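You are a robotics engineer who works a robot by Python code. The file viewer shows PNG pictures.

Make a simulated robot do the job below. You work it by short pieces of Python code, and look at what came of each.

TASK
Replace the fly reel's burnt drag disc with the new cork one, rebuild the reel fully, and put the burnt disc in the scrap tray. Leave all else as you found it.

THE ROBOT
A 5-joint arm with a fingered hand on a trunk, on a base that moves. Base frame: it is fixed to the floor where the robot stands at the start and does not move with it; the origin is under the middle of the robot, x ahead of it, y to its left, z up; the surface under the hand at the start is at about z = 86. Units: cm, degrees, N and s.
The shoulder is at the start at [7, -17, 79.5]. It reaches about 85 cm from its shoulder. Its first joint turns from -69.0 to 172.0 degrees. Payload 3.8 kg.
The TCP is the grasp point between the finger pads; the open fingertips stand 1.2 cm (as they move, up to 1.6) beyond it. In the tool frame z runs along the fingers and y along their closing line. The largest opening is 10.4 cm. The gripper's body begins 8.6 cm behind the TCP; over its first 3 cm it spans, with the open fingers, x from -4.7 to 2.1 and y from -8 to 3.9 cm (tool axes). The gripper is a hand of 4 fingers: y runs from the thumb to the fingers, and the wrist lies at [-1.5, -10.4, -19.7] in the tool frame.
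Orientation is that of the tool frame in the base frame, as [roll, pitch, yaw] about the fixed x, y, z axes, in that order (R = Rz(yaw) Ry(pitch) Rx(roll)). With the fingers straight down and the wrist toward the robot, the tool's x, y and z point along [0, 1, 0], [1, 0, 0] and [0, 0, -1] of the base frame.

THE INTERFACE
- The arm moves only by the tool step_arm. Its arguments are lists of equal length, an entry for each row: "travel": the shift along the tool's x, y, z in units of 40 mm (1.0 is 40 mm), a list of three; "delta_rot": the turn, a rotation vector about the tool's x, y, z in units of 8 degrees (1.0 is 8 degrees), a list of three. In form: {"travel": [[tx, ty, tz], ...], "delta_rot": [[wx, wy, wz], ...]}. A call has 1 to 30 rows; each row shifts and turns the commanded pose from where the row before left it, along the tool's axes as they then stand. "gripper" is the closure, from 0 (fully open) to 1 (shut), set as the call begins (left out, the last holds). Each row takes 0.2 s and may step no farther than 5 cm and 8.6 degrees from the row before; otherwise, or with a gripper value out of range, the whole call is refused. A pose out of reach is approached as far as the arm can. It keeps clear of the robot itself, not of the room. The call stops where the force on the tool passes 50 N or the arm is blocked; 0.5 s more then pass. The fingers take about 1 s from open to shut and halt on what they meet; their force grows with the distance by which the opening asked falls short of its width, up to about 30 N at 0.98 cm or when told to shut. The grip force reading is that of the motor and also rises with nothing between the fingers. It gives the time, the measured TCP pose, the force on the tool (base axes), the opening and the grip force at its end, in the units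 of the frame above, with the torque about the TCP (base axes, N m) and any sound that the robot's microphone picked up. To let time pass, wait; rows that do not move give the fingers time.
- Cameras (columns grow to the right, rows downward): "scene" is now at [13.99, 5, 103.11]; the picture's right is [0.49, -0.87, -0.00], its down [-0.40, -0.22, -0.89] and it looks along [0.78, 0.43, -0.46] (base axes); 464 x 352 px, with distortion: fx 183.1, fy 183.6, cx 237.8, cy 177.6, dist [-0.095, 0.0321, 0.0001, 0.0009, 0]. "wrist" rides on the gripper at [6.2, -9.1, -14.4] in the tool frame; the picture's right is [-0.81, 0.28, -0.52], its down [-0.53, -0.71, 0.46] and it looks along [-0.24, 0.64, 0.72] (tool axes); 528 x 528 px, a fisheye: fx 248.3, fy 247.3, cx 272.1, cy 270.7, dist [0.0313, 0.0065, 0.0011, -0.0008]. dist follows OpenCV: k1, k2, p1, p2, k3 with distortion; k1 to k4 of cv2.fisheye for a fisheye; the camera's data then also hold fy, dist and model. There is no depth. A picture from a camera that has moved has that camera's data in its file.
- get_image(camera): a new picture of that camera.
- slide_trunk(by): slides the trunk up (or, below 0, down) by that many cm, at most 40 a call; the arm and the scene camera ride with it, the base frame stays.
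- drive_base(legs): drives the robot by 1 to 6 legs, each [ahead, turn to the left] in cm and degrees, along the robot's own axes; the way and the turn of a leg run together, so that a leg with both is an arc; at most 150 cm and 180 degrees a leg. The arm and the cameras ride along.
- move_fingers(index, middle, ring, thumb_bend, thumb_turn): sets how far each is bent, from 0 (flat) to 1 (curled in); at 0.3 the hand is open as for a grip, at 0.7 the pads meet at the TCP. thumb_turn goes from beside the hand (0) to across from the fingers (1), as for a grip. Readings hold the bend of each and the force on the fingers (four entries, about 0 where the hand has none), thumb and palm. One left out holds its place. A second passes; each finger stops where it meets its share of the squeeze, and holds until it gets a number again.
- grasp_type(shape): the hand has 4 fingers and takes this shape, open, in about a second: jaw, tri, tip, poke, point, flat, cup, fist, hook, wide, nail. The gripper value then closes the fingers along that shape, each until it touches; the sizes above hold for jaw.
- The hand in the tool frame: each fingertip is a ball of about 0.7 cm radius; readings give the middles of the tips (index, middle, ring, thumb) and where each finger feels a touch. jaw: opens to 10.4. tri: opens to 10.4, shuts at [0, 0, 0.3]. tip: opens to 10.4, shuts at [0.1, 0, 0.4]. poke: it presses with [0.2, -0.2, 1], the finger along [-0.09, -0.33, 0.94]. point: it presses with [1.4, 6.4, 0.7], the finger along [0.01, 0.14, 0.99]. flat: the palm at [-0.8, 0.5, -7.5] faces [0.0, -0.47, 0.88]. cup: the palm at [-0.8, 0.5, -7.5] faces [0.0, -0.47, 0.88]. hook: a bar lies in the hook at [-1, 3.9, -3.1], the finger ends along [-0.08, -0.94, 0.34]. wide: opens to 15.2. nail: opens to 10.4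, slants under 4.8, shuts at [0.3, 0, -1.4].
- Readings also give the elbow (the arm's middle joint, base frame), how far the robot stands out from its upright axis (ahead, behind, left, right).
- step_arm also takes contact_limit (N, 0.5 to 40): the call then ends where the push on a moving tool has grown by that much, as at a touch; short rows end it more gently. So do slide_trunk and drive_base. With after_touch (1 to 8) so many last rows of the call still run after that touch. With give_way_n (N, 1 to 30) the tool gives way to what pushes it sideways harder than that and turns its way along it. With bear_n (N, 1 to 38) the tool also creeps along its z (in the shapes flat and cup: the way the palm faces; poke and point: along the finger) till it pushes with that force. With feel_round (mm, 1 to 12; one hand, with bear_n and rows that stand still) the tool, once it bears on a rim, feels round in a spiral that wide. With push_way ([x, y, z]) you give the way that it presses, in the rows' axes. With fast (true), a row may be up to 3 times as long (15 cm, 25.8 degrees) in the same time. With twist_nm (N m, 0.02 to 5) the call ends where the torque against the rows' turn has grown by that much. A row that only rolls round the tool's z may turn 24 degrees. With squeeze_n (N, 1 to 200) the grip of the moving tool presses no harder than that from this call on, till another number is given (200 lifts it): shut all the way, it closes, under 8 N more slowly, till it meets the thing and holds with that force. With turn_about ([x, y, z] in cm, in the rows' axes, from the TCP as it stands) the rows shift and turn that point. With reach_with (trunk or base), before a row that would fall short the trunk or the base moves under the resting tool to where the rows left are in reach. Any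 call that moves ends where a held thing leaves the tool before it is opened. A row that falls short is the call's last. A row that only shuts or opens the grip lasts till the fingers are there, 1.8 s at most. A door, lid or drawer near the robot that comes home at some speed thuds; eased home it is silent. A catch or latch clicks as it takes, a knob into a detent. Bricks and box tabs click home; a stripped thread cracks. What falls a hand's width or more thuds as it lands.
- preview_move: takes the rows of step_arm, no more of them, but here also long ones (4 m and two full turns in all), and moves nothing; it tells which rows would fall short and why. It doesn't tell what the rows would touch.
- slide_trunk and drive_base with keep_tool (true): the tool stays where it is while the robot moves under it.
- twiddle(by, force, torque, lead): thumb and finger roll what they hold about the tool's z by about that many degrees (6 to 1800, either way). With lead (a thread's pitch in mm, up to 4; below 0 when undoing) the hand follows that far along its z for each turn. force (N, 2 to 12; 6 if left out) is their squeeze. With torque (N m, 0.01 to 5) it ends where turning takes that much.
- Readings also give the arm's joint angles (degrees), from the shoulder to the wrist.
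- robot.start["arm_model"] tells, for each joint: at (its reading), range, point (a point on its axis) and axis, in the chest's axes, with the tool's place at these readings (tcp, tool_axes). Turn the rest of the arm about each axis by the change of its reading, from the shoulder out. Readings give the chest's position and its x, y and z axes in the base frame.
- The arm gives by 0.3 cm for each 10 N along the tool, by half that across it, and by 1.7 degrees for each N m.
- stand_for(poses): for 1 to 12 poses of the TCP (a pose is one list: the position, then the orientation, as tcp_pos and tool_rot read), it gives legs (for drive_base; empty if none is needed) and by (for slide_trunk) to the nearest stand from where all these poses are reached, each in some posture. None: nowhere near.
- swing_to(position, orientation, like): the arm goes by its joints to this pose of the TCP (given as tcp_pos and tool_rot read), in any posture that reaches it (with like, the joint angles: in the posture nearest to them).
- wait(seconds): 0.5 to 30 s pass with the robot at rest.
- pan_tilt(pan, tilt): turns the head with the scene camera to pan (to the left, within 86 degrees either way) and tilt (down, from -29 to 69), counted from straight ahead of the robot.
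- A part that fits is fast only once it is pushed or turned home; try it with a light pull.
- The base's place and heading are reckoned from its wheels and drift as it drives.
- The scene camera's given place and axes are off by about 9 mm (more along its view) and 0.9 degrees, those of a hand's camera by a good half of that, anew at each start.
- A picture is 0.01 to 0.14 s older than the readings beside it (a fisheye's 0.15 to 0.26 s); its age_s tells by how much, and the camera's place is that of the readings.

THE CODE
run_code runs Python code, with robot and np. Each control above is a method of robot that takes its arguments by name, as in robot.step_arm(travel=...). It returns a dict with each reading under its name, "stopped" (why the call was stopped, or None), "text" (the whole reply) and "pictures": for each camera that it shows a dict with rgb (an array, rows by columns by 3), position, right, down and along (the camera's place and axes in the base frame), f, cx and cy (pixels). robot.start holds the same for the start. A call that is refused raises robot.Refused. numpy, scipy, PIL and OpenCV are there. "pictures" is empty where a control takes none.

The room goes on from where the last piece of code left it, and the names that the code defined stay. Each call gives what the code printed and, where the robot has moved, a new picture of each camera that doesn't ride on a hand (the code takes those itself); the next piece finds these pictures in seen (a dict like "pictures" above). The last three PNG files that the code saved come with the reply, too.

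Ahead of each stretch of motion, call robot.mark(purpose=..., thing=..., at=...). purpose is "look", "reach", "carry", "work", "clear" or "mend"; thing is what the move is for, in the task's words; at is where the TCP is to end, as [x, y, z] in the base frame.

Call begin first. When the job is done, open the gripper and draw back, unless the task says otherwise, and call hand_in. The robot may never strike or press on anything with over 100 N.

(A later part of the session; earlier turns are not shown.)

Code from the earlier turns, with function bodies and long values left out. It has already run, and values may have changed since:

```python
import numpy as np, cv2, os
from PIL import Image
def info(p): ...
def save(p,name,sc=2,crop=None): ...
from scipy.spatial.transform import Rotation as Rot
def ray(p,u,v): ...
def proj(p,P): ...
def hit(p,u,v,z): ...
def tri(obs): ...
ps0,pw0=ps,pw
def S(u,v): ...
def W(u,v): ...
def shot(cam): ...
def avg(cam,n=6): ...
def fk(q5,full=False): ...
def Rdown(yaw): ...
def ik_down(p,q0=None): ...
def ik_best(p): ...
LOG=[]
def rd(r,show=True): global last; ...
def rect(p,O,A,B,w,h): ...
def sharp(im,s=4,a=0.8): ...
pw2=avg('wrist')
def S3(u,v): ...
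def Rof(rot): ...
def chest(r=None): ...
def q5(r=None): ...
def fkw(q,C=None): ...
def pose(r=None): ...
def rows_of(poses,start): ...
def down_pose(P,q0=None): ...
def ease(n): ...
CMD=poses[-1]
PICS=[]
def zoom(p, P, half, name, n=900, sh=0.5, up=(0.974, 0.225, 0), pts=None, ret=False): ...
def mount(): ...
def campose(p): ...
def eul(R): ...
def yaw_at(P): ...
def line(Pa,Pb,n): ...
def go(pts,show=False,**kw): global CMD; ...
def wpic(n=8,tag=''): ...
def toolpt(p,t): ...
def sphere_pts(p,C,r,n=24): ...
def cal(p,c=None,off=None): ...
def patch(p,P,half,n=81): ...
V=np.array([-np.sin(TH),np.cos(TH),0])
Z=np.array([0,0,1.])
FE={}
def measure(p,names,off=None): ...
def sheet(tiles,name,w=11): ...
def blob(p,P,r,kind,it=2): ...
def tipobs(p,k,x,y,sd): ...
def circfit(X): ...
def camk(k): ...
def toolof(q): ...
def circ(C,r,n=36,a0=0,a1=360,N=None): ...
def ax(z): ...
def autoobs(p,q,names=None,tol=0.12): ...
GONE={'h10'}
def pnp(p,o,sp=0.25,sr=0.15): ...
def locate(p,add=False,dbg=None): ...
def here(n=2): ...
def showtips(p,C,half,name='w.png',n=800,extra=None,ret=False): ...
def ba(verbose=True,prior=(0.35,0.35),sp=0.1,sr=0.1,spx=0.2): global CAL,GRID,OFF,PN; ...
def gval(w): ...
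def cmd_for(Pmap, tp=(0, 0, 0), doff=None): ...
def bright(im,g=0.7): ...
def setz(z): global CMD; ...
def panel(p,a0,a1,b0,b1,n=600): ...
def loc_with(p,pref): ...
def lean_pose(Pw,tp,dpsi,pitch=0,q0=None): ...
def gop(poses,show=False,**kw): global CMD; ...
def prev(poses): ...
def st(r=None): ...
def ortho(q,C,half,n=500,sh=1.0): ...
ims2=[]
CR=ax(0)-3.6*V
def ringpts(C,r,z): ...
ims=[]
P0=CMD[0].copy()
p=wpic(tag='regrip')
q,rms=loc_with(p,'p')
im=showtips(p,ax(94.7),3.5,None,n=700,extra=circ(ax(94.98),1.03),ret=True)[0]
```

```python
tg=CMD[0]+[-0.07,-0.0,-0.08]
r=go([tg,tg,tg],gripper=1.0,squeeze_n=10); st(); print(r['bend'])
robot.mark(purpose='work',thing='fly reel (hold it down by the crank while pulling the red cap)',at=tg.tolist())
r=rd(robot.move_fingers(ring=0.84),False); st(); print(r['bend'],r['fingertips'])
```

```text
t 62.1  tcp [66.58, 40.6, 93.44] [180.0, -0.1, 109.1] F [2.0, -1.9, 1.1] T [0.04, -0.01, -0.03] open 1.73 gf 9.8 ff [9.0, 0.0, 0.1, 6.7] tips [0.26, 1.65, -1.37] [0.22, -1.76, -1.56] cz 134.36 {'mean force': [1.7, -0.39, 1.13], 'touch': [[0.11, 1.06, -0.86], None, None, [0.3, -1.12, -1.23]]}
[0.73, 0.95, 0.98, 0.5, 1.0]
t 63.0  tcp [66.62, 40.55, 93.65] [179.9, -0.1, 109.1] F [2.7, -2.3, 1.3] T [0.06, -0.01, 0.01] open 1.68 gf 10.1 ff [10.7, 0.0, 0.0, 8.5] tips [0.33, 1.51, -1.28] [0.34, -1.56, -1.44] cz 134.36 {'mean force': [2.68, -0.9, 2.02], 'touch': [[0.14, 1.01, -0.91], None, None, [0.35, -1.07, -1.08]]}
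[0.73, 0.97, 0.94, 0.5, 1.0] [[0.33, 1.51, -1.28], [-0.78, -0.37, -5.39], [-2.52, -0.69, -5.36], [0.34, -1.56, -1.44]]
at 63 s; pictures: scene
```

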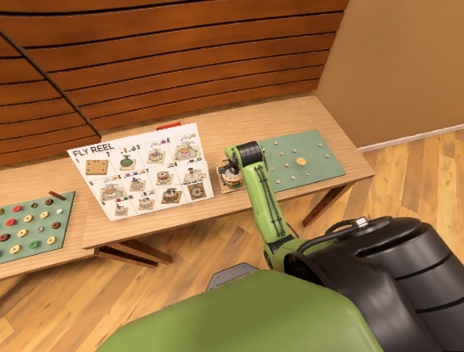

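```python
print(r['text'])
r=rd(robot.wait(seconds=1.0),False); st(); print(r['bend'],r['fingertips'])
```

```text
time: 63.0
tcp_pos: [66.62, 40.55, 93.65]
tool_rot: [179.9, -0.1, 109.1]
contact_force: [2.7, -2.3, 1.3]
mean force: [2.68, -0.9, 2.02]
torque: [0.06, -0.01, 0.01]
opening: 1.68
gripper_force: 10.1
shape: fingers
bend: [0.73, 0.97, 0.94, 0.5, 1.0]
finger forces: [10.7, 0.0, 0.0, 0.0, 8.5, 0.0]
fingertips: [[0.33, 1.51, -1.28], [-0.78, -0.37, -5.39], [-2.52, -0.69, -5.36], [0.34, -1.56, -1.44]]
touch: [[0.14, 1.01, -0.91], -, -, [0.35, -1.07, -1.08]]
joint angles: [9.4, 0.1, 0.0, 111.3, 0.0, -83.6, 0.3]
elbow: [32.68, 27.2, 101.51]
trunk travel left (down, up): [-79.7, 14.3]
robot x, y, heading: [12.19, 38.02, 19.3]
stands out: [57.7, 27.2, 30.9, 30.9]
chest position: [12.61, 38.02, 134.36]
chest axes: [[0.9441, 0.3296, -0.0002], [-0.3296, 0.9441, 0.0004], [0.0003, -0.0004, 1.0]]
head pan, tilt: [-20.1, 57.9]
t 64.0  tcp [66.61, 40.55, 93.65] [179.9, -0.2, 109.0] F [2.7, -1.1, 1.4] T [0.0, 0.0, 0.04] open 1.68 gf 9.6 ff [10.7, 0.1, 0.0, 8.4] tips [0.33, 1.51, -1.28] [0.34, -1.56, -1.44] cz 134.36 {'mean force': [2.54, -1.22, 1.96], 'touch': [[0.02, 0.97, -0.86], None, None, [0.35, -1.08, -1.07]]}
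[0.73, 0.97, 0.94, 0.5, 1.0] [[0.33, 1.51, -1.28], [-0.78, -0.37, -5.39], [-2.5, -0.65, -5.18], [0.34, -1.56, -1.44]]
at 64 s; pictures: scene
```

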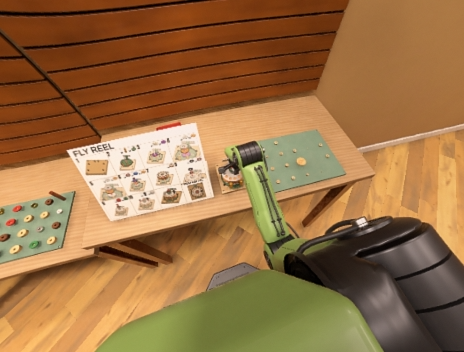

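```python
r=rd(robot.move_fingers(ring=0.74),False); st(); print(r['bend'],r['fingertips'])
p=wpic(tag='ring'); q=locate(p); save(p,'w.png',4,(180,190,400,410))
```

```text
t 64.9  tcp [66.61, 40.55, 93.65] [179.9, -0.2, 109.0] F [2.6, -1.3, 2.6] T [-0.01, 0.03, 0.04] open 1.68 gf 9.8 ff [10.7, 0.0, 0.0, 8.5] tips [0.33, 1.51, -1.28] [0.34, -1.56, -1.44] cz 134.36 {'mean force': [2.69, -1.33, 1.64], 'touch': [[0.13, 0.99, -0.92], None, None, [0.36, -1.08, -1.13]]}
[0.73, 0.97, 0.9, 0.5, 1.0] [[0.33, 1.51, -1.28], [-0.78, -0.37, -5.39], [-2.59, -0.65, -4.6], [0.34, -1.56, -1.44]]
pic 19 ring tool [66.53 40.51 93.62] [179.96  -0.17 108.98] cmd [66.62 40.55 93.52] [180.     0.   109.04]
loc n 10 rms 0.17 tool [66.62 40.56 93.63] [-179.81   -0.4   108.94] -cmd [-0.    0.    0.11] -read [ 0.01  0.01 -0.02] -cam [0.09 0.05 0.01] sd [0.03 0.02 0.04]
at 65 s; pictures: scene, w.png
```

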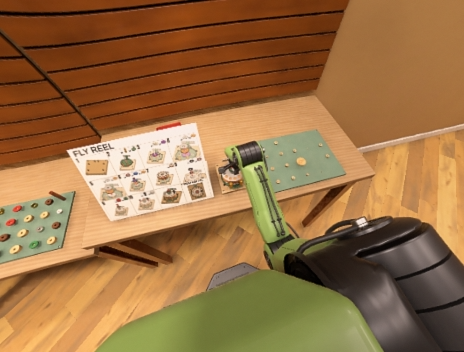

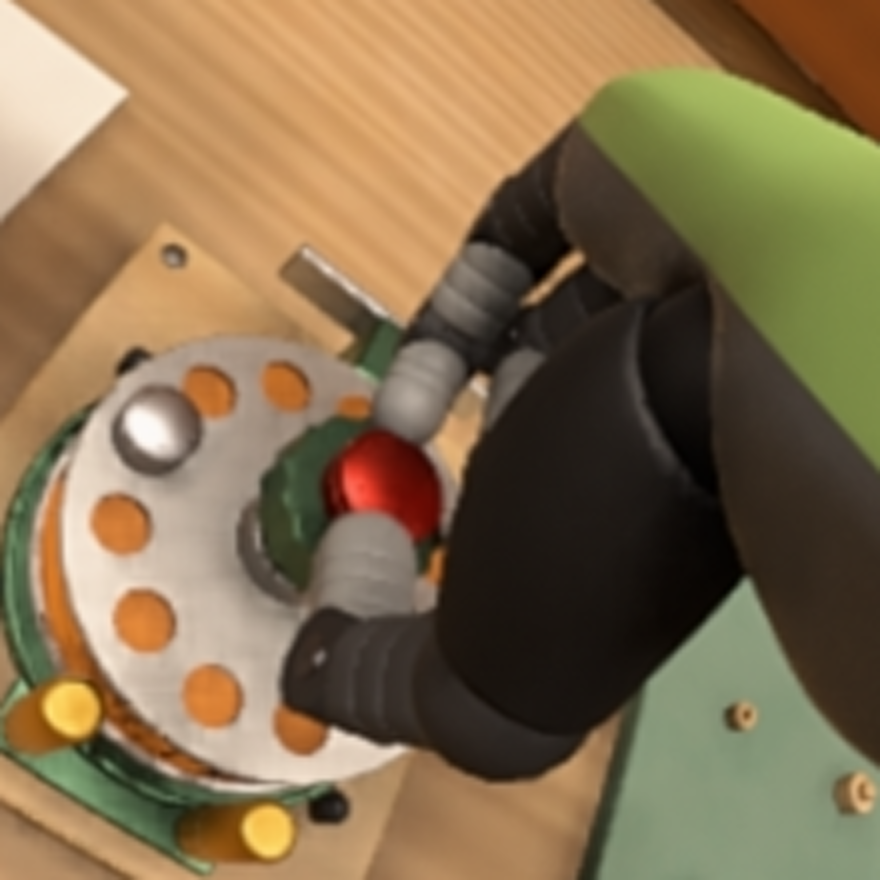

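```python
r=rd(robot.move_fingers(ring=0.55),False); st(); print(r['bend'],r['fingertips'])
```

```text
t 65.9  tcp [66.61, 40.55, 93.65] [179.9, -0.2, 109.0] F [3.5, -1.1, 1.4] T [-0.01, 0.04, 0.03] open 1.68 gf 9.6 ff [10.7, 0.1, 0.0, 8.4] tips [0.33, 1.51, -1.28] [0.34, -1.56, -1.44] cz 134.36 {'mean force': [2.46, -1.48, 1.84], 'touch': [[0.07, 0.96, -0.89], None, None, [0.28, -1.1, -1.04]]}
[0.73, 0.97, 0.84, 0.5, 1.0] [[0.33, 1.51, -1.28], [-0.78, -0.37, -5.39], [-2.58, -0.44, -3.58], [0.34, -1.56, -1.44]]
at 66 s; pictures: scene
```

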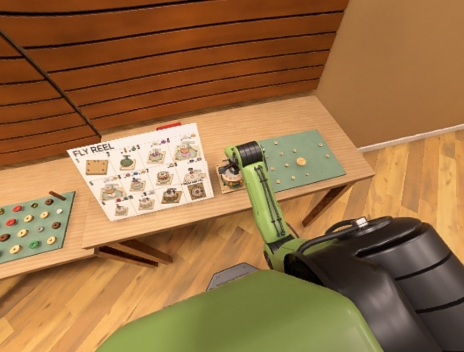

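```python
r=rd(robot.move_fingers(ring=0.3),False); st(); print(r['bend'],r['fingertips'])
```

```text
t 67.1  tcp [66.61, 40.55, 93.65] [179.9, -0.2, 109.0] F [2.6, -2.2, 2.0] T [0.05, -0.03, 0.02] open 1.68 gf 9.9 ff [10.6, 0.0, 0.1, 8.4] tips [0.33, 1.51, -1.28] [0.34, -1.56, -1.44] cz 134.36 {'mean force': [2.69, -1.21, 1.83], 'touch': [[0.03, 0.97, -0.86], None, None, [0.28, -1.13, -1.1]]}
[0.73, 0.97, 0.78, 0.5, 1.0] [[0.33, 1.51, -1.28], [-0.78, -0.37, -5.39], [-2.59, 0.43, -2.48], [0.34, -1.56, -1.44]]
at 67 s; pictures: scene
```

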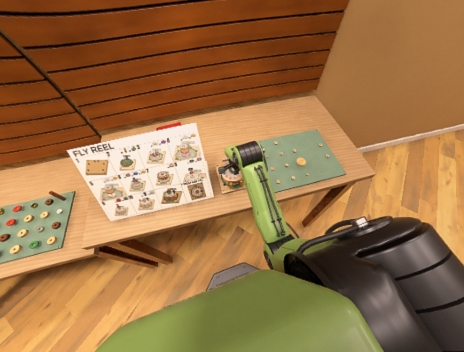

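```python
r=rd(robot.move_fingers(ring=0.72),False); st(); print(r['bend'],r['fingertips'])
```

```text
t 68.0  tcp [66.61, 40.55, 93.65] [179.9, -0.2, 109.0] F [2.2, -1.7, 2.2] T [0.04, 0.01, 0.04] open 1.68 gf 9.1 ff [10.7, 0.0, 0.1, 8.4] tips [0.33, 1.51, -1.28] [0.34, -1.56, -1.44] cz 134.36 {'mean force': [2.72, -1.64, 1.84], 'touch': [[0.07, 1.02, -0.93], None, None, [0.31, -1.11, -1.13]]}
[0.73, 0.97, 0.79, 0.5, 1.0] [[0.33, 1.51, -1.28], [-0.78, -0.37, -5.39], [-2.67, -0.01, -2.27], [0.34, -1.56, -1.44]]
at 68 s; pictures: scene
```

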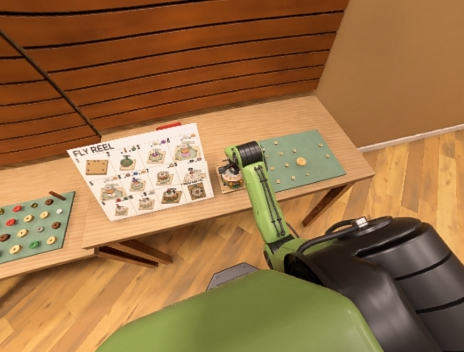

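```python
r=rd(robot.move_fingers(ring=0.62),False); st(); print(r['bend'],r['fingertips'])
```

```text
t 68.9  tcp [66.62, 40.55, 93.65] [179.9, -0.2, 109.0] F [2.7, -1.0, 2.4] T [0.02, 0.03, -0.01] open 1.68 gf 9.8 ff [10.7, 0.0, 0.1, 8.5] tips [0.33, 1.51, -1.28] [0.34, -1.56, -1.44] cz 134.36 {'mean force': [2.45, -1.39, 1.73], 'touch': [[0.08, 1.01, -0.9], None, None, [0.36, -1.04, -1.13]]}
[0.73, 0.97, 0.76, 0.5, 1.0] [[0.33, 1.51, -1.28], [-0.78, -0.37, -5.39], [-2.7, 0.34, -1.81], [0.34, -1.56, -1.44]]
at 69 s; pictures: scene
```

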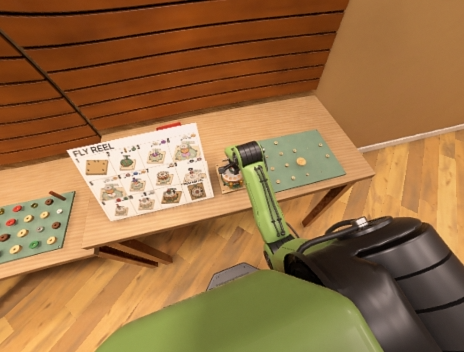

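```python
for i in range(2):
    r=rd(robot.move_fingers(ring=0.62),False); st(); print(r['bend'],r['fingertips'][2])
    if r['finger forces'][2]>0.4: break
```

```text
t 69.8  tcp [66.62, 40.55, 93.65] [179.9, -0.2, 109.0] F [2.7, -2.0, 1.7] T [0.0, 0.01, 0.02] open 1.68 gf 9.6 ff [10.6, 0.0, 0.4, 8.3] tips [0.33, 1.51, -1.28] [0.34, -1.56, -1.44] cz 134.36 {'mean force': [2.66, -1.42, 1.71], 'touch': [[0.1, 1.0, -0.96], None, [-3.01, 0.09, -0.72], [0.25, -1.1, -1.08]]}
[0.73, 0.97, 0.74, 0.5, 1.0] [-2.6, 0.64, -1.39]
t 70.7  tcp [66.62, 40.55, 93.65] [179.9, -0.1, 109.0] F [2.3, -2.4, 1.5] T [0.01, 0.02, 0.03] open 1.68 gf 9.2 ff [10.6, 0.1, 0.0, 8.5] tips [0.33, 1.51, -1.28] [0.34, -1.56, -1.44] cz 134.36 {'mean force': [3.01, -1.58, 1.9], 'touch': [[0.1, 1.09, -0.91], None, None, [0.33, -1.05, -1.04]]}
[0.73, 0.97, 0.68, 0.5, 1.0] [-2.61, 1.74, -0.8]
at 71 s; pictures: scene
```

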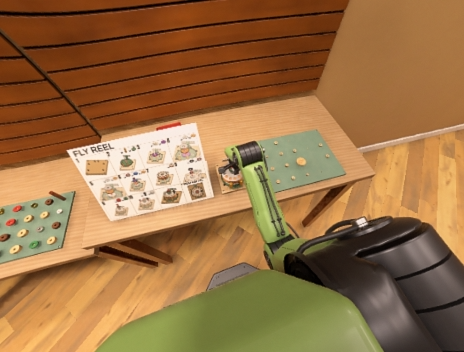

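```python
robot.mark(purpose='mend',thing='fly reel (turn the pinch so the ring finger meets the crank)',at=[66.65,40.6,93.55])
TP=np.array([0.25,-0.03,-0.95]); PW=CMD[0]+CMD[1]@TP+[0.05,-0.02,0.0]
r=gop([lean_pose(PW+[0,0,z],TP,d)[0] for d,z in ((0,0.1),(0,0.2),(-2,0.2),(-6,0.2),(-10,0.1),(-10,0.03),(-10,0.03),(-10,0.03))],gripper=0.77); st(); print(r['bend'])
p=wpic(tag='yaw-10 open'); q=locate(p)
q,rms=loc_with(p,'p'); print(toolof(q)[0],{n:np.round(hit(q,*p['o'][n],91.18)-FE[n][0],2)[:2].tolist() for n in p['o'] if n[0]=='h'})
print('cap in tool',p['R'].T@(ax(94.55)-p['P']),'crank',p['R'].T@(np.r_[CR[:2],94.3]-p['P']))
im=showtips(p,ax(94),5,None,n=700,extra=circ(ax(94.98),1.03),ret=True)[0]
Image.fromarray(bright(im)).save('w.png')
```

```text
t 72.6  tcp [66.44, 40.61, 93.54] [-179.9, -6.8, 99.0] F [-0.2, 0.2, 0.4] T [0.02, -0.02, 0.02] open 2.52 gf 0.0 ff [0.0, 0.1, 0.0, 0.1] tips [0.17, 1.93, -1.4] [0.36, -1.98, -1.55] cz 134.36 {'mean force': [-0.19, -0.26, -0.11]}
[0.71, 0.93, 0.95, 0.5, 1.0]
pic 20 yaw-10 open tool [66.37 40.66 93.45] [-179.89   -6.89   99.17] cmd [66.61 40.63 93.53] [180.    -6.83  99.23]
loc n 6 rms 0.24 tool [66.48 40.69 93.53] [-179.78   -7.04   98.92] -cmd [-0.14  0.06  0.  ] -read [ 0.04  0.08 -0.01] -cam [0.11 0.03 0.08] sd [0.04 0.03 0.04]
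[66.41 40.67 93.46] {'h1': [-0.08, -0.08], 'h4': [-0.09, -0.02], 'h5': [-0.11, -0.02]}
cap in tool [ 0.24  0.03 -1.  ] crank [-3.36  0.27 -1.19]
tips [array([68.39, 40.99, 94.93]), array([64.5 , 40.55, 95.12])] mid [66.44 40.77 95.03]
at 73 s; pictures: scene, w.png
```

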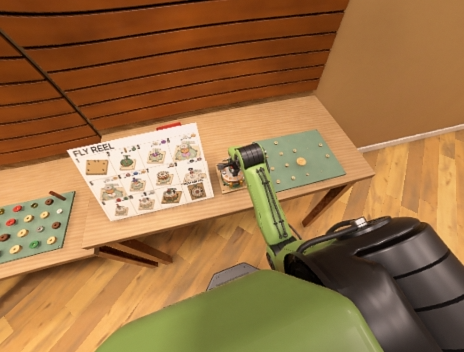

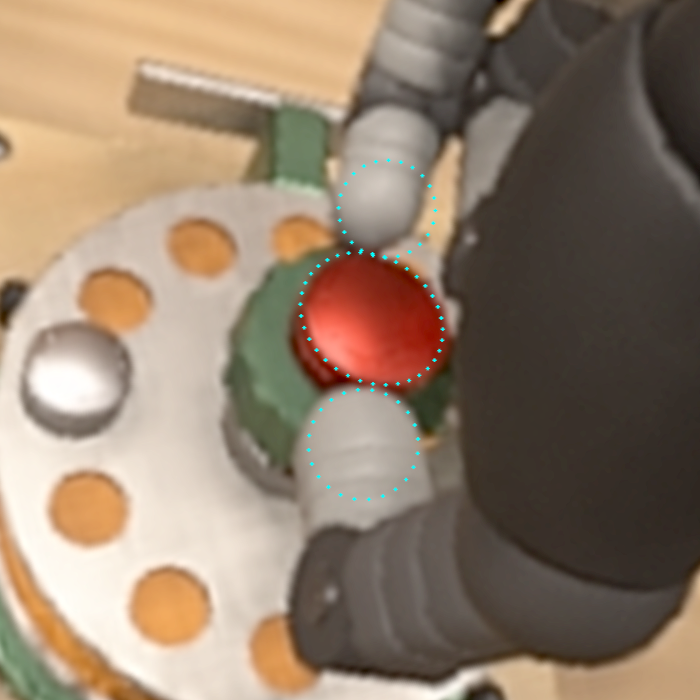

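```python
robot.mark(purpose='work',thing='fly reel (hold it down by the crank while pulling the red cap)',at=CMD[0].tolist())
r=gop([CMD]*3,gripper=1.0,squeeze_n=18); st(); print(r['bend'])
for i in range(7):
    z=last['fingertips'][2][2]
    r=rd(robot.move_fingers(ring=0.5 if z<-3.9 else 0.62),False); st(); print(r['bend'],r['fingertips'][2])
    if r['finger forces'][2]>0.3: break
```

```text
t 74.3  tcp [66.47, 40.69, 93.54] [-179.9, -6.8, 98.9] F [0.8, 0.0, 1.9] T [0.01, -0.01, -0.01] open 1.64 gf 9.5 ff [10.6, 0.0, 0.0, 9.5] tips [0.48, 1.56, -1.32] [0.27, -1.61, -1.53] cz 134.36 {'mean force': [0.65, 0.02, 0.98], 'touch': [[0.17, 1.11, -0.83], None, None, [0.11, -1.11, -1.03]]}
[0.73, 1.0, 1.0, 0.5, 1.0]
t 75.5  tcp [66.46, 40.74, 93.53] [-179.9, -6.8, 99.0] F [1.9, 0.2, 1.2] T [0.01, -0.02, 0.01] open 1.73 gf 8.7 ff [9.5, 0.0, 0.1, 8.1] tips [0.2, 1.55, -1.3] [0.27, -1.61, -1.53] cz 134.4 {'mean force': [1.19, 0.16, 1.79], 'touch': [[0.11, 1.13, -0.92], None, None, [0.06, -1.11, -0.96]]}
[0.73, 1.0, 0.91, 0.5, 1.0] [-2.69, -0.47, -4.86]
t 76.6  tcp [66.46, 40.73, 93.53] [-179.9, -6.8, 99.0] F [1.0, 0.5, 2.4] T [-0.06, -0.03, -0.01] open 1.73 gf 9.2 ff [9.5, 0.1, 0.1, 8.1] tips [0.2, 1.55, -1.3] [0.27, -1.61, -1.53] cz 134.4 {'mean force': [1.16, 0.51, 1.62], 'touch': [[0.06, 1.11, -0.85], None, None, [0.12, -1.08, -1.07]]}
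[0.73, 1.0, 0.8, 0.5, 1.0] [-2.68, 0.24, -3.06]
t 77.5  tcp [66.46, 40.73, 93.53] [-179.9, -6.8, 99.0] F [1.2, 0.6, 2.0] T [0.0, -0.02, -0.02] open 1.73 gf 8.9 ff [9.5, 0.1, 0.0, 8.0] tips [0.2, 1.55, -1.3] [0.27, -1.61, -1.53] cz 134.4 {'mean force': [1.28, 0.34, 1.5], 'touch': [[0.11, 1.14, -0.92], None, None, [0.05, -1.1, -0.99]]}
[0.73, 1.0, 0.78, 0.5, 1.0] [-2.62, 0.21, -2.32]
t 78.4  tcp [66.48, 40.7, 93.55] [-179.9, -6.8, 99.1] F [0.2, 2.0, 2.5] T [-0.16, -0.03, 0.03] open 1.73 gf 10.3 ff [8.0, 0.1, 5.4, 7.0] tips [0.2, 1.55, -1.3] [0.27, -1.61, -1.53] cz 134.4 {'mean force': [1.42, 0.74, 1.93], 'touch': [[0.19, 1.1, -0.89], None, [-3.09, 0.48, -1.13], [0.1, -1.07, -1.01]]}
[0.73, 1.0, 0.76, 0.5, 1.0] [-2.6, 0.42, -1.81]
at 78 s; pictures: scene
```

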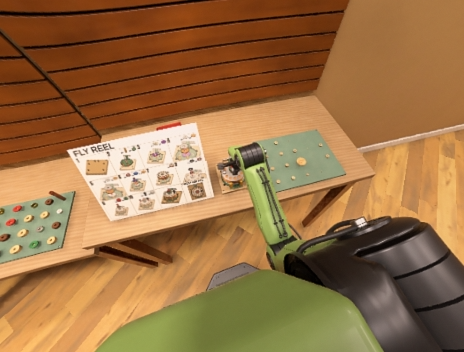

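```python
def up(dz,n=3,**kw):
    return gop([(CMD[0]+[0,0,dz],CMD[1])]*n,**kw)
r=up(0.12); st(); print(r['bend'],r['fingertips'][2],r['shape'])
r=rd(robot.move_fingers(ring=0.64),False); st(); print(r['bend'],r['fingertips'][2])
p=wpic(tag='pry 1'); q=locate(p)
im=showtips(p,ax(94),5,None,n=700,extra=circ(ax(94.98),1.03),ret=True)[0]
Image.fromarray(bright(im)).save('w.png')
```

```text
t 79.2  tcp [66.4, 40.55, 93.64] [-180.0, -6.5, 99.0] F [0.0, 2.3, 3.6] T [-0.22, -0.03, -0.02] open 1.71 gf 9.9 ff [8.1, 0.0, 6.1, 5.6] tips [0.35, 1.46, -1.31] [0.27, -1.61, -1.53] cz 134.4 {'mean force': [1.14, 1.86, 2.45], 'touch': [[0.25, 1.09, -0.89], None, [-3.04, 0.82, -0.91], [0.21, -1.11, -0.98]]}
[0.73, 1.0, 0.75, 0.5, 1.0] [-2.49, 0.5, -1.58] fingers
t 80.1  tcp [66.5, 40.37, 93.82] [179.9, -6.5, 98.9] F [0.4, 2.4, 4.0] T [-0.21, -0.1, -0.09] open 1.68 gf 10.5 ff [8.3, 0.0, 7.4, 5.6] tips [0.27, 1.68, -1.29] [0.27, -1.61, -1.53] cz 134.36 {'mean force': [-0.03, 2.54, 3.74], 'touch': [[0.36, 1.18, -0.8], None, [-3.03, 1.09, -0.81], [0.2, -1.06, -1.02]]}
[0.73, 1.0, 0.73, 0.5, 1.0] [-2.53, 1.08, -1.34]
pic 21 pry 1 tool [66.46 40.22 93.73] [179.85  -6.44  98.94] cmd [66.61 40.63 93.65] [180.    -6.83  99.23]
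loc n 9 rms 1.94 tool [66.71 40.54 93.8 ] [-179.85   -6.38   98.28] -cmd [ 0.09 -0.09  0.15] -read [ 0.21  0.17 -0.02] -cam [0.24 0.33 0.07] sd [0.05 0.04 0.05]
tips [array([68.35, 40.91, 95.11]), array([65.1 , 40.41, 95.35])] mid [66.73 40.66 95.23]
at 80 s; pictures: scene, w.png
```

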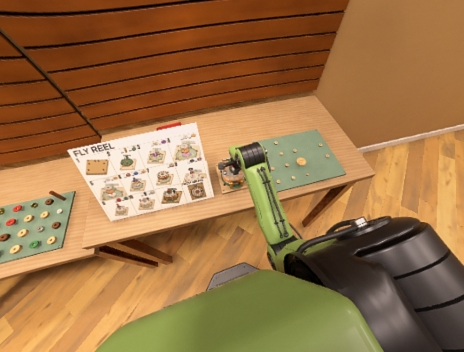

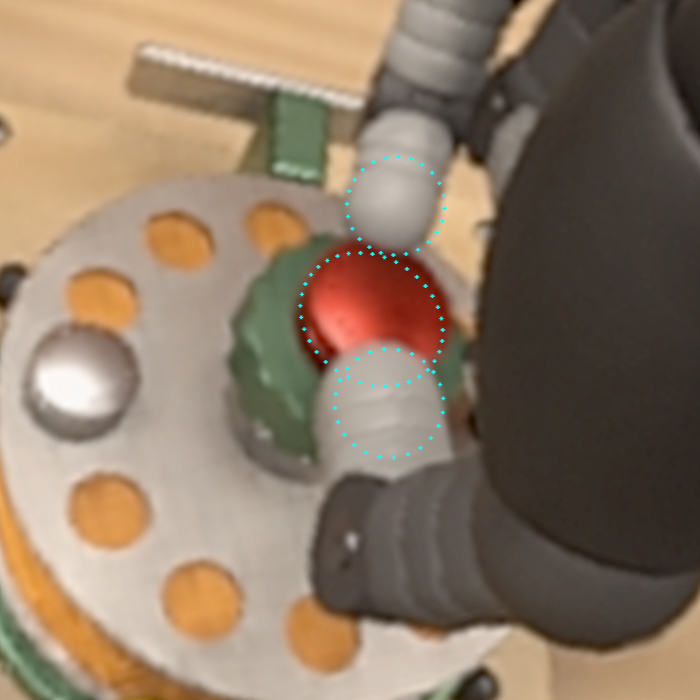

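```python
ims=[]
for k in (20,21):
    q,rms=loc_with(PICS[k],'p'); print(rms,toolof(q)[0],[n for n in PICS[k]['o']])
    ims.append(bright(zoom(q,ax(89.5),8.5,None,750,ret=True)[0]))
Image.fromarray(np.hstack(ims)).save('w.png')
```

```text
0.046249874493090974 [66.42 40.67 93.47] ['h1', 'h4', 'h5', 'p00', 'p01', 'p10']
0.09214962283858914 [66.45 40.38 93.73] ['h1', 'h2', 'h4', 'h5', 'p00', 'p01', 'p10', 'p11', 'p20']
at 80 s; pictures: w.png
```

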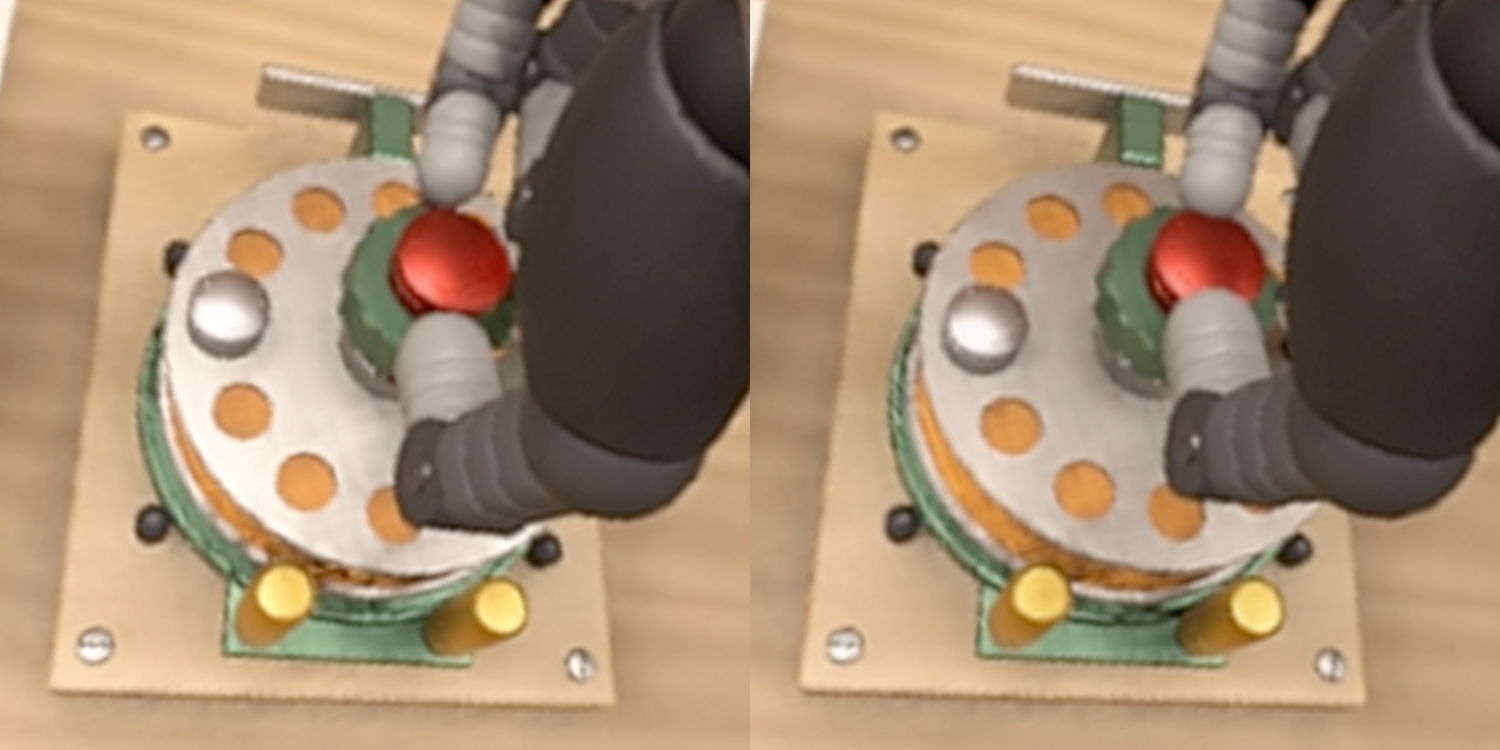

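```python
for i in range(3):
    r=up(0.15); st(); print(r['bend'],r['fingertips'][2])
    if r['finger forces'][2]<1 or r['finger forces'][0]<2 or r['mean force'][2]<-3: break
p=wpic(tag='pry 2'); q=locate(p)
ims=[]
for k in (20,len(PICS)-1):
    q,rms=loc_with(PICS[k],'p'); print(rms,toolof(q)[0])
    ims.append(bright(zoom(q,ax(89.5),8.5,None,750,ret=True)[0]))
Image.fromarray(np.hstack(ims)).save('w.png')
```

```text
t 80.8  tcp [66.49, 40.4, 93.87] [180.0, -6.6, 99.1] F [0.5, 0.4, 1.7] T [-0.18, -0.08, -0.07] open 1.67 gf 9.0 ff [7.3, 0.0, 6.0, 5.1] tips [0.27, 1.68, -1.29] [0.27, -1.61, -1.53] cz 134.41 {'mean force': [0.71, 0.51, 1.46], 'touch': [[0.31, 1.11, -0.81], None, [-3.08, 1.18, -0.77], [0.2, -1.13, -1.03]]}
[0.73, 1.0, 0.72, 0.5, 1.0] [-2.66, 1.25, -1.4]
t 81.9  tcp [66.42, 40.48, 93.96] [179.9, -6.7, 99.1] F [0.3, -2.7, 3.9] T [-0.13, -0.07, 0.03] open 1.58 gf 10.2 ff [6.8, 0.1, 5.1, 8.5] tips [0.38, 1.53, -1.41] [0.24, -1.6, -1.48] cz 134.37 {'mean force': [-0.02, -1.73, 2.86], 'touch': [[0.49, 0.98, -0.84], None, [-2.99, 0.78, -0.51], [0.09, -1.12, -0.89]], 'heard': 'pop'}
[0.73, 1.0, 0.73, 0.5, 1.0] [-2.53, 0.87, -1.24]
t 82.6  tcp [66.47, 40.52, 94.15] [180.0, -6.7, 99.0] F [-0.3, -1.9, 2.4] T [-0.05, -0.06, 0.0] open 1.58 gf 9.6 ff [7.1, 0.0, 3.1, 8.2] tips [0.38, 1.53, -1.41] [0.24, -1.6, -1.48] cz 134.36 {'mean force': [-1.07, -1.28, 1.88], 'touch': [[0.42, 1.03, -0.82], None, [-3.09, 0.5, -0.36], [0.09, -1.04, -0.85]]}
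[0.73, 1.0, 0.72, 0.5, 1.0] [-2.57, 1.01, -1.13]
pic 22 pry 2 tool [66.5  40.5  94.07] [179.96  -6.72  99.05] cmd [66.61 40.63 94.1 ] [180.    -6.83  99.23]
loc n 8 rms 1.54 tool [66.62 40.79 94.48] [-179.77   -6.82   98.48] -cmd [0.01 0.16 0.38] -read [0.15 0.27 0.33] -cam [0.12 0.29 0.41] sd [0.05 0.04 0.06]
0.046249874493090974 [66.42 40.67 93.47]
0.06937817499926875 [66.46 40.5  94.19]
at 83 s; pictures: scene, w.png
```

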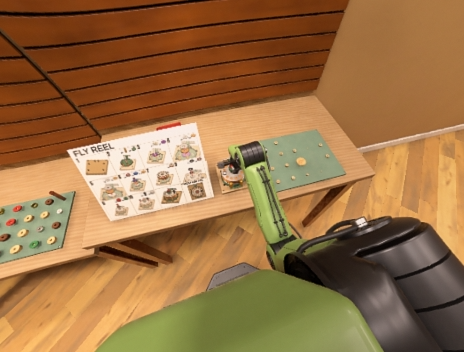

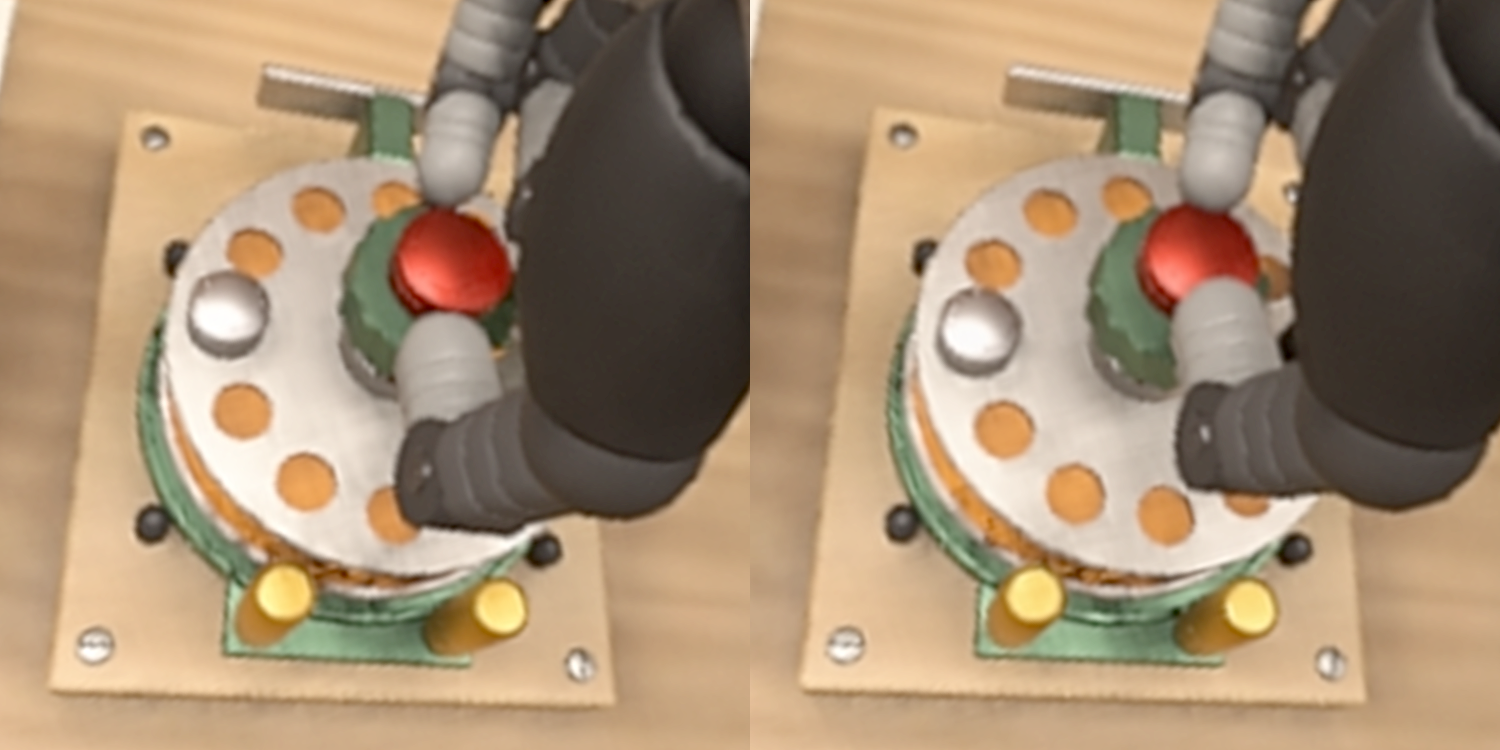

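```python
GONE|={n for n in FE if n[0]=='h'}
ims=[]
for k in (20,21,22):
    q,rms=loc_with(PICS[k],'p')
    ims.append(bright(zoom(q,ax(94.3),2.6,None,500,pts=circ(ax(94.95)+[-0.08,0,0],1.03),ret=True)[0]))
Image.fromarray(np.hstack(ims)).save('w.png')
```

```text
at 83 s; pictures: w.png
```

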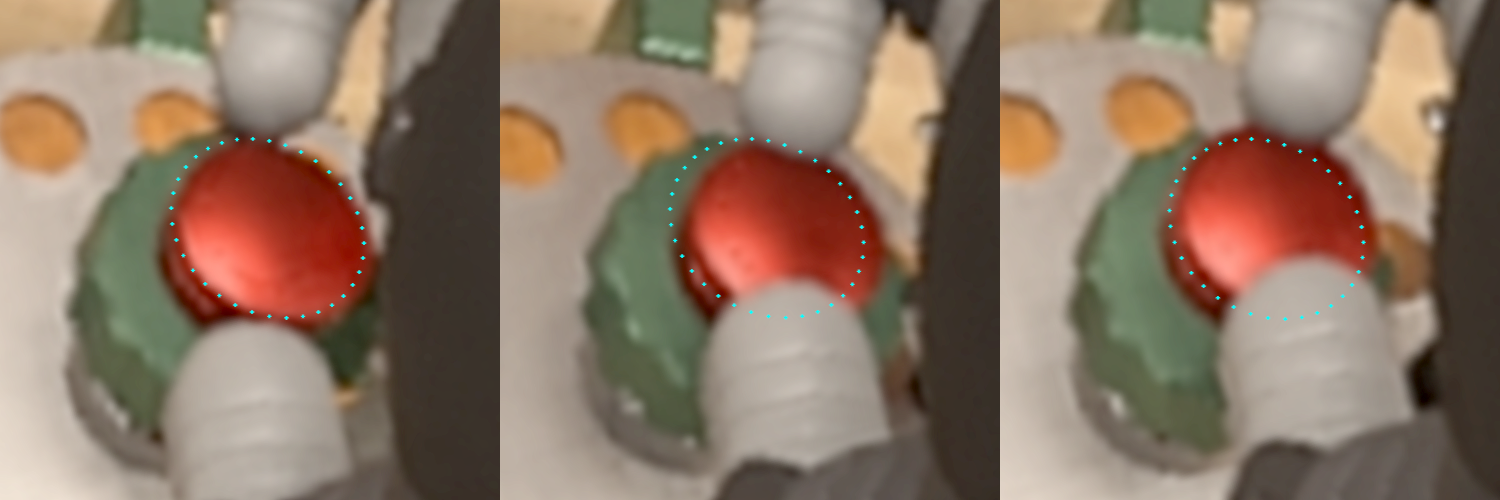

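```python
robot.mark(purpose='carry',thing='fly reel (red cap to the mat)',at=[66.6,40.6,96.5])
P0,R0=CMD
r=gop([(P0+R0@[0.05,0,0],R0),(P0+R0@[0.1,0,0],R0),(P0+R0@[0.12,0,0]+[0,0,0.1],R0),(P0+R0@[0.12,0,0]+[0,0,0.3],R0),(P0+R0@[0.12,0,0]+[0,0,0.55],R0),(P0+R0@[0.12,0,0]+[0,0,0.8],R0)],gripper=1.0,squeeze_n=8); st(); print(r['bend'])
PW=CMD[0]+CMD[1]@TP
if r['finger forces'][0]>1.5 and r['contact_force'][2]>-2.5:
    r=gop([lean_pose(PW+[0,0,z],TP,d)[0] for d,z in ((-10,0.4),(-8,1.0),(-4,1.7),(0,2.2),(0,2.2),(0,2.2))]); st()
p=wpic(tag='cap lifted'); q=locate(p)
im=showtips(p,ax(95),4.5,None,n=800,ret=True)[0]
Image.fromarray(bright(im)).save('w.png')
```

```text
t 84.3  tcp [66.49, 40.82, 95.0] [-179.9, -6.9, 99.0] F [-0.8, -0.4, -0.4] T [-0.01, 0.01, -0.02] open 1.49 gf 3.9 ff [3.0, 0.1, 0.0, 3.1] tips [0.27, 1.48, -1.26] [0.24, -1.6, -1.48] cz 134.58 {'touch': [[0.35, 1.03, -0.76], None, None, [0.01, -1.06, -0.77]]}
[0.73, 0.99, 1.0, 0.5, 1.0]
t 85.7  tcp [66.54, 40.76, 97.18] [-180.0, -0.1, 109.1] F [0.1, -0.3, -0.8] T [0.02, -0.01, 0.05] open 1.56 gf 3.6 ff [3.4, 0.1, 0.1, 3.6] tips [0.23, 1.49, -1.38] [0.24, -1.6, -1.48] cz 134.58 {'mean force': [0.3, -0.28, -0.05], 'touch': [[0.42, 1.05, -0.78], None, None, [0.0, -1.15, -0.81]]}
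pic 23 cap lifted tool [66.38 40.72 97.2 ] [-179.98   -0.11  109.29] cmd [66.65 40.65 97.13] [180.    -0.01 109.39]
loc n 9 rms 0.08 tool [66.41 40.67 97.15] [-179.99   -0.1   109.23] -cmd [-0.24  0.02  0.02] -read [-0.13 -0.09 -0.03] -cam [ 0.03 -0.05 -0.05] sd [0.05 0.06 0.06]
tips [array([67.75, 41.38, 98.53]), array([64.83, 40.37, 98.63])] mid [66.29 40.87 98.58]
at 86 s; pictures: scene, w.png
```

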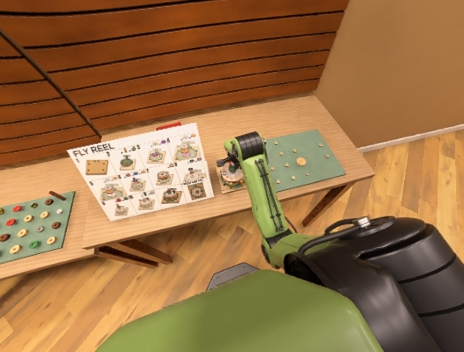

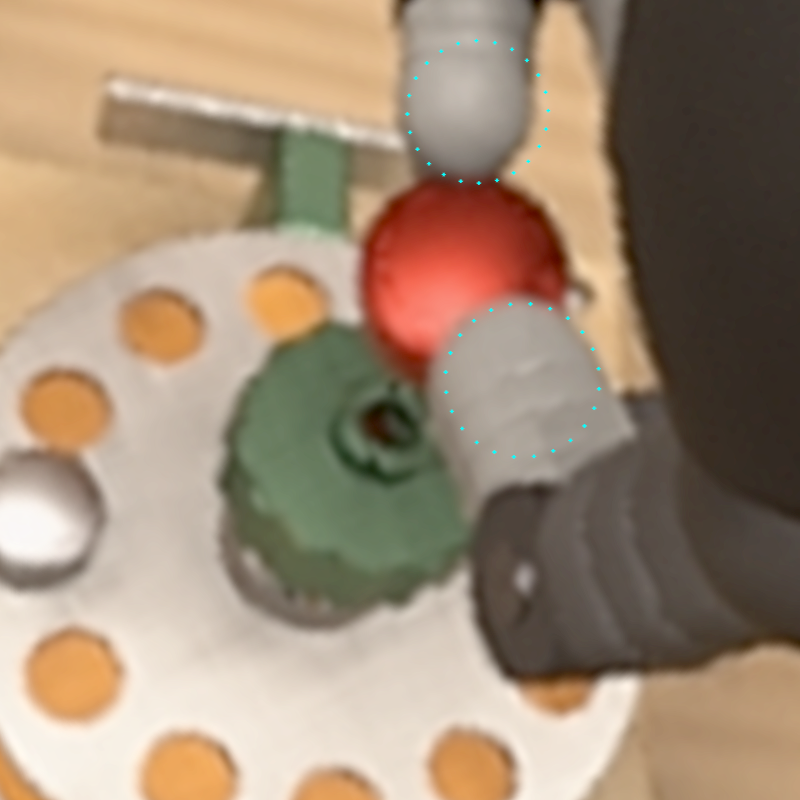

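```python
_L=[l for l in LOG[5:] if 'chest position' in l]
CXY=np.mean([l['chest position'] for l in _L],0)[:2]; CAX=Rot.from_matrix([np.array(l['chest axes']).T for l in _L]).mean().as_matrix(); print(CXY,CAX)
def chest(r=None):
    r=r or last
    return np.r_[CXY,r['chest position'][2]],CAX
def cell(c,r): return np.array([GRID[0]+r*GRID[2]+c*GRID[3],GRID[1]+r*GRID[3]-c*GRID[2],0.])
def sm(t):
    t=np.clip(t,0,1); return t*t*(3-2*t)
def path(Pb,zc=None,vmax=4.0,Pa=None,rest=2,a=0.22,b=0.25):
    """flowing path: rise to zc, cross, sink to Pb"""
    Pa=CMD[0] if Pa is None else Pa; Pb=np.array(Pb,float)
    zc=max(Pa[2],Pb[2]) if zc is None else max(zc,Pa[2],Pb[2])
    D=np.linalg.norm((Pb-Pa)[:2]); h1=zc-Pa[2]; h2=zc-Pb[2]
    # corner-rounded polyline
    ov1=min(h1*0.5,D*0.3,2.5); ov2=min(h2*0.5,D*0.3,4.0)
    d=(Pb-Pa)*[1,1,0]/max(D,1e-6); A=np.r_[Pa[:2],zc]; B=np.r_[Pb[:2],zc]
    t=np.linspace(0,1,20)[:,None]
    def bez(p0,p1,p2): return (1-t)**2*p0+2*t*(1-t)*p1+t*t*p2
    pts=np.vstack([Pa[None],bez(A-Z*ov1,A,A+d*min(2*ov1,D*0.4)),bez(B-d*min(1.5*ov2,D*0.4),B,B-Z*ov2),Pb[None]])
    s=np.r_[0,np.cumsum(np.linalg.norm(np.diff(pts,axis=0),axis=1)+1e-9)]
    dy=abs(yaw_at(Pb)-yaw_at(Pa))
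    n=int(max(np.ceil(s[-1]*1.4/vmax),np.ceil(dy*1.6/8),3))
    while True:
        tt=np.arange(1,n+1)/n; ss=(0.8*sm(tt)+0.2*tt)*s[-1]
        out=[np.array([np.interp(x,s,pts[:,i]) for i in range(3)]) for x in ss]
        ys=np.unwrap(np.radians([yaw_at(P) for P in [Pa]+out]))
        if np.degrees(np.abs(np.diff(ys))).max()<8.2: break
        n+=1
    return out+[Pb.copy()]*rest
CAPXY=cell(0,3); print(CAPXY)
tg=cmd_for(CAPXY+[0,0,89.3],(0.3,-0.05,0))
pts=path(tg,97.3); print(np.array(pts),[round(yaw_at(P)) for P in pts])
robot.mark(purpose='carry',thing='fly reel (red cap to the mat)',at=(tg-[0,0,2.2]).tolist())
r=go(pts); st()
p=wpic(tag='cap over mat'); q=locate(p,False,'s.png'); save(p,'w.png',2)
```

```text
[12.54 38.11] [[ 0.94 -0.33  0.  ]
 [ 0.33  0.94 -0.  ]
 [-0.    0.    1.  ]]
[82.74 26.63  0.  ]
[[67.44 39.95 97.3 ]
 [69.13 38.45 97.3 ]
 [71.42 36.41 97.3 ]
 [74.11 34.02 97.3 ]
 [76.99 31.45 97.3 ]
 [79.88 28.88 97.16]
 [82.26 26.76 95.67]
 [82.84 26.24 92.79]
 [82.84 26.24 90.53]
 [82.84 26.24 89.35]
 [82.84 26.24 89.35]
 [82.84 26.24 89.35]] [107, 103, 98, 92, 86, 81, 78, 78, 79, 80, 80, 80]
t 88.5  tcp [82.41, 26.19, 89.25] [179.9, -0.1, 79.6] F [0.3, -0.7, -0.4] T [0.0, 0.02, 0.02] open 1.48 gf 3.2 ff [3.0, 0.0, 0.0, 3.0] tips [0.33, 1.49, -1.33] [0.24, -1.6, -1.48] cz 134.58 {'mean force': [0.05, -0.12, -0.07], 'touch': [[0.12, 0.98, -0.79], None, None, [-0.07, -0.94, -0.73]]}
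pic 24 cap over mat tool [82.42 26.28 89.31] [179.98   0.03  79.6 ] cmd [82.84 26.24 89.35] [180.     0.    79.73]
loc n 6 rms 0.12 tool [82.35 26.19 89.24] [179.96   0.02  79.56] -cmd [-0.49 -0.05 -0.11] -read [-0.06  0.   -0.01] -cam [-0.07 -0.09 -0.07] sd [0.04 0.04 0.03]
at 89 s; pictures: scene, s.png, w.png
```

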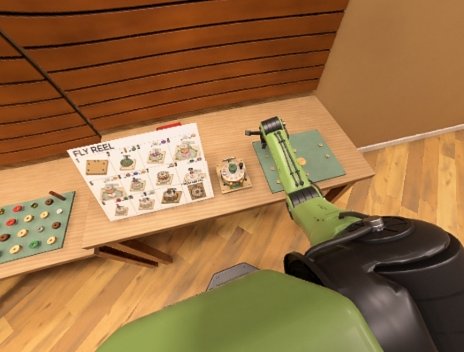

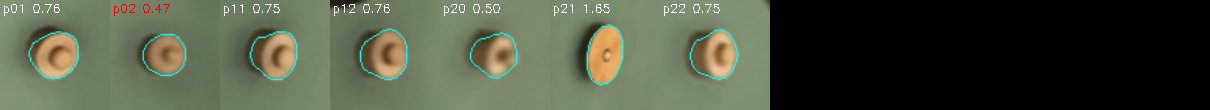

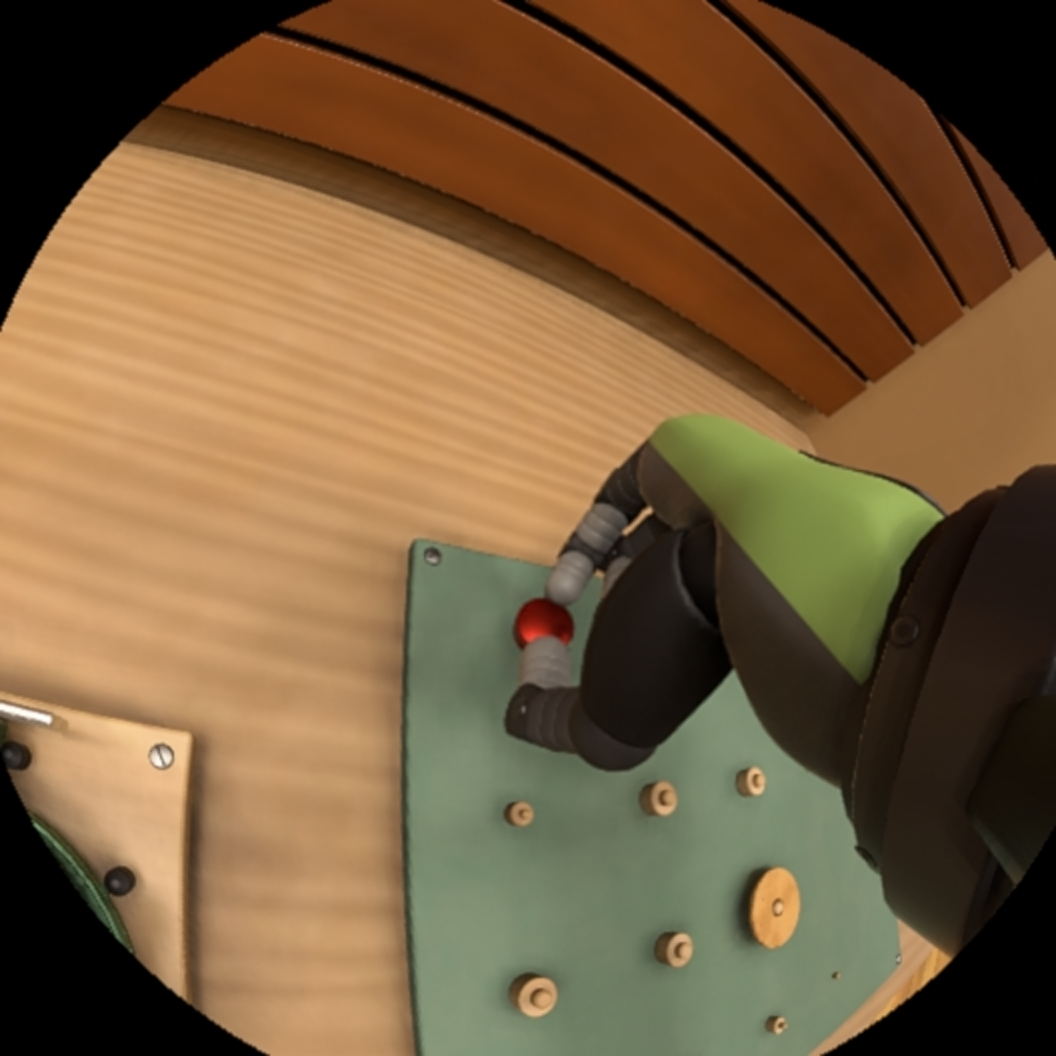

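```python
p24=PICS[24]
print('mat screw BL',tri([(p24['q'],*W(432,556)),(PICS[0]['q'],*W(541,597)),(pw0['q'],*W(296,297))]))
print('mat screw FL',tri([(PICS[2]['q'],*W(561,976)),(PICS[0]['q'],*W(469,901)),(pw0['q'],*W(125,538))]))
print('jig screw BR',tri([(p24['q'],*W(161,756)),(PICS[0]['q'],*W(431,639)),(pw0['q'],*W(161,312))]))
def pegpts(C,zm,zb,rb,zt,rp): 
    return np.vstack([circ(np.r_[C[:2],zm],rb,24),circ(np.r_[C[:2],zb],rb,24),circ(np.r_[C[:2],zt],rp,10)])
ims=[]
for pp,n in ((p24,'p01'),(p24,'p12'),(p24,'p02'),(p24,'p21'),(PICS[9],'p00'),(PICS[9],'p21')):
    C=FE[n][0]; rb=0.8 if n!='p02' else 0.5
    ims.append(bright(zoom(pp['q'],C,1.4 if n!='p21' else 2.6,None,450,pts=pegpts(C,87.15,87.85,rb,88.2,0.25),ret=True,up=(0,0,1))[0],0.8))
Image.fromarray(np.vstack([np.hstack(ims[:3]),np.hstack(ims[3:])])).save('w.png')
```

```text
mat screw BL (array([85.21, 30.56, 86.97]), [array([-1.1, -1. ]), array([0.7, 0.3]), array([-0.3,  0.3])])
mat screw FL (array([58.92, 24.49, 86.99]), [array([-0.3,  0.3]), array([-0. , -0.1]), array([ 0.2, -0.3])])
jig screw BR (array([74.69, 37.03, 87.37]), [array([-0.6, -0.5]), array([0.1, 0.2]), array([0., 0.])])
at 89 s; pictures: w.png
```

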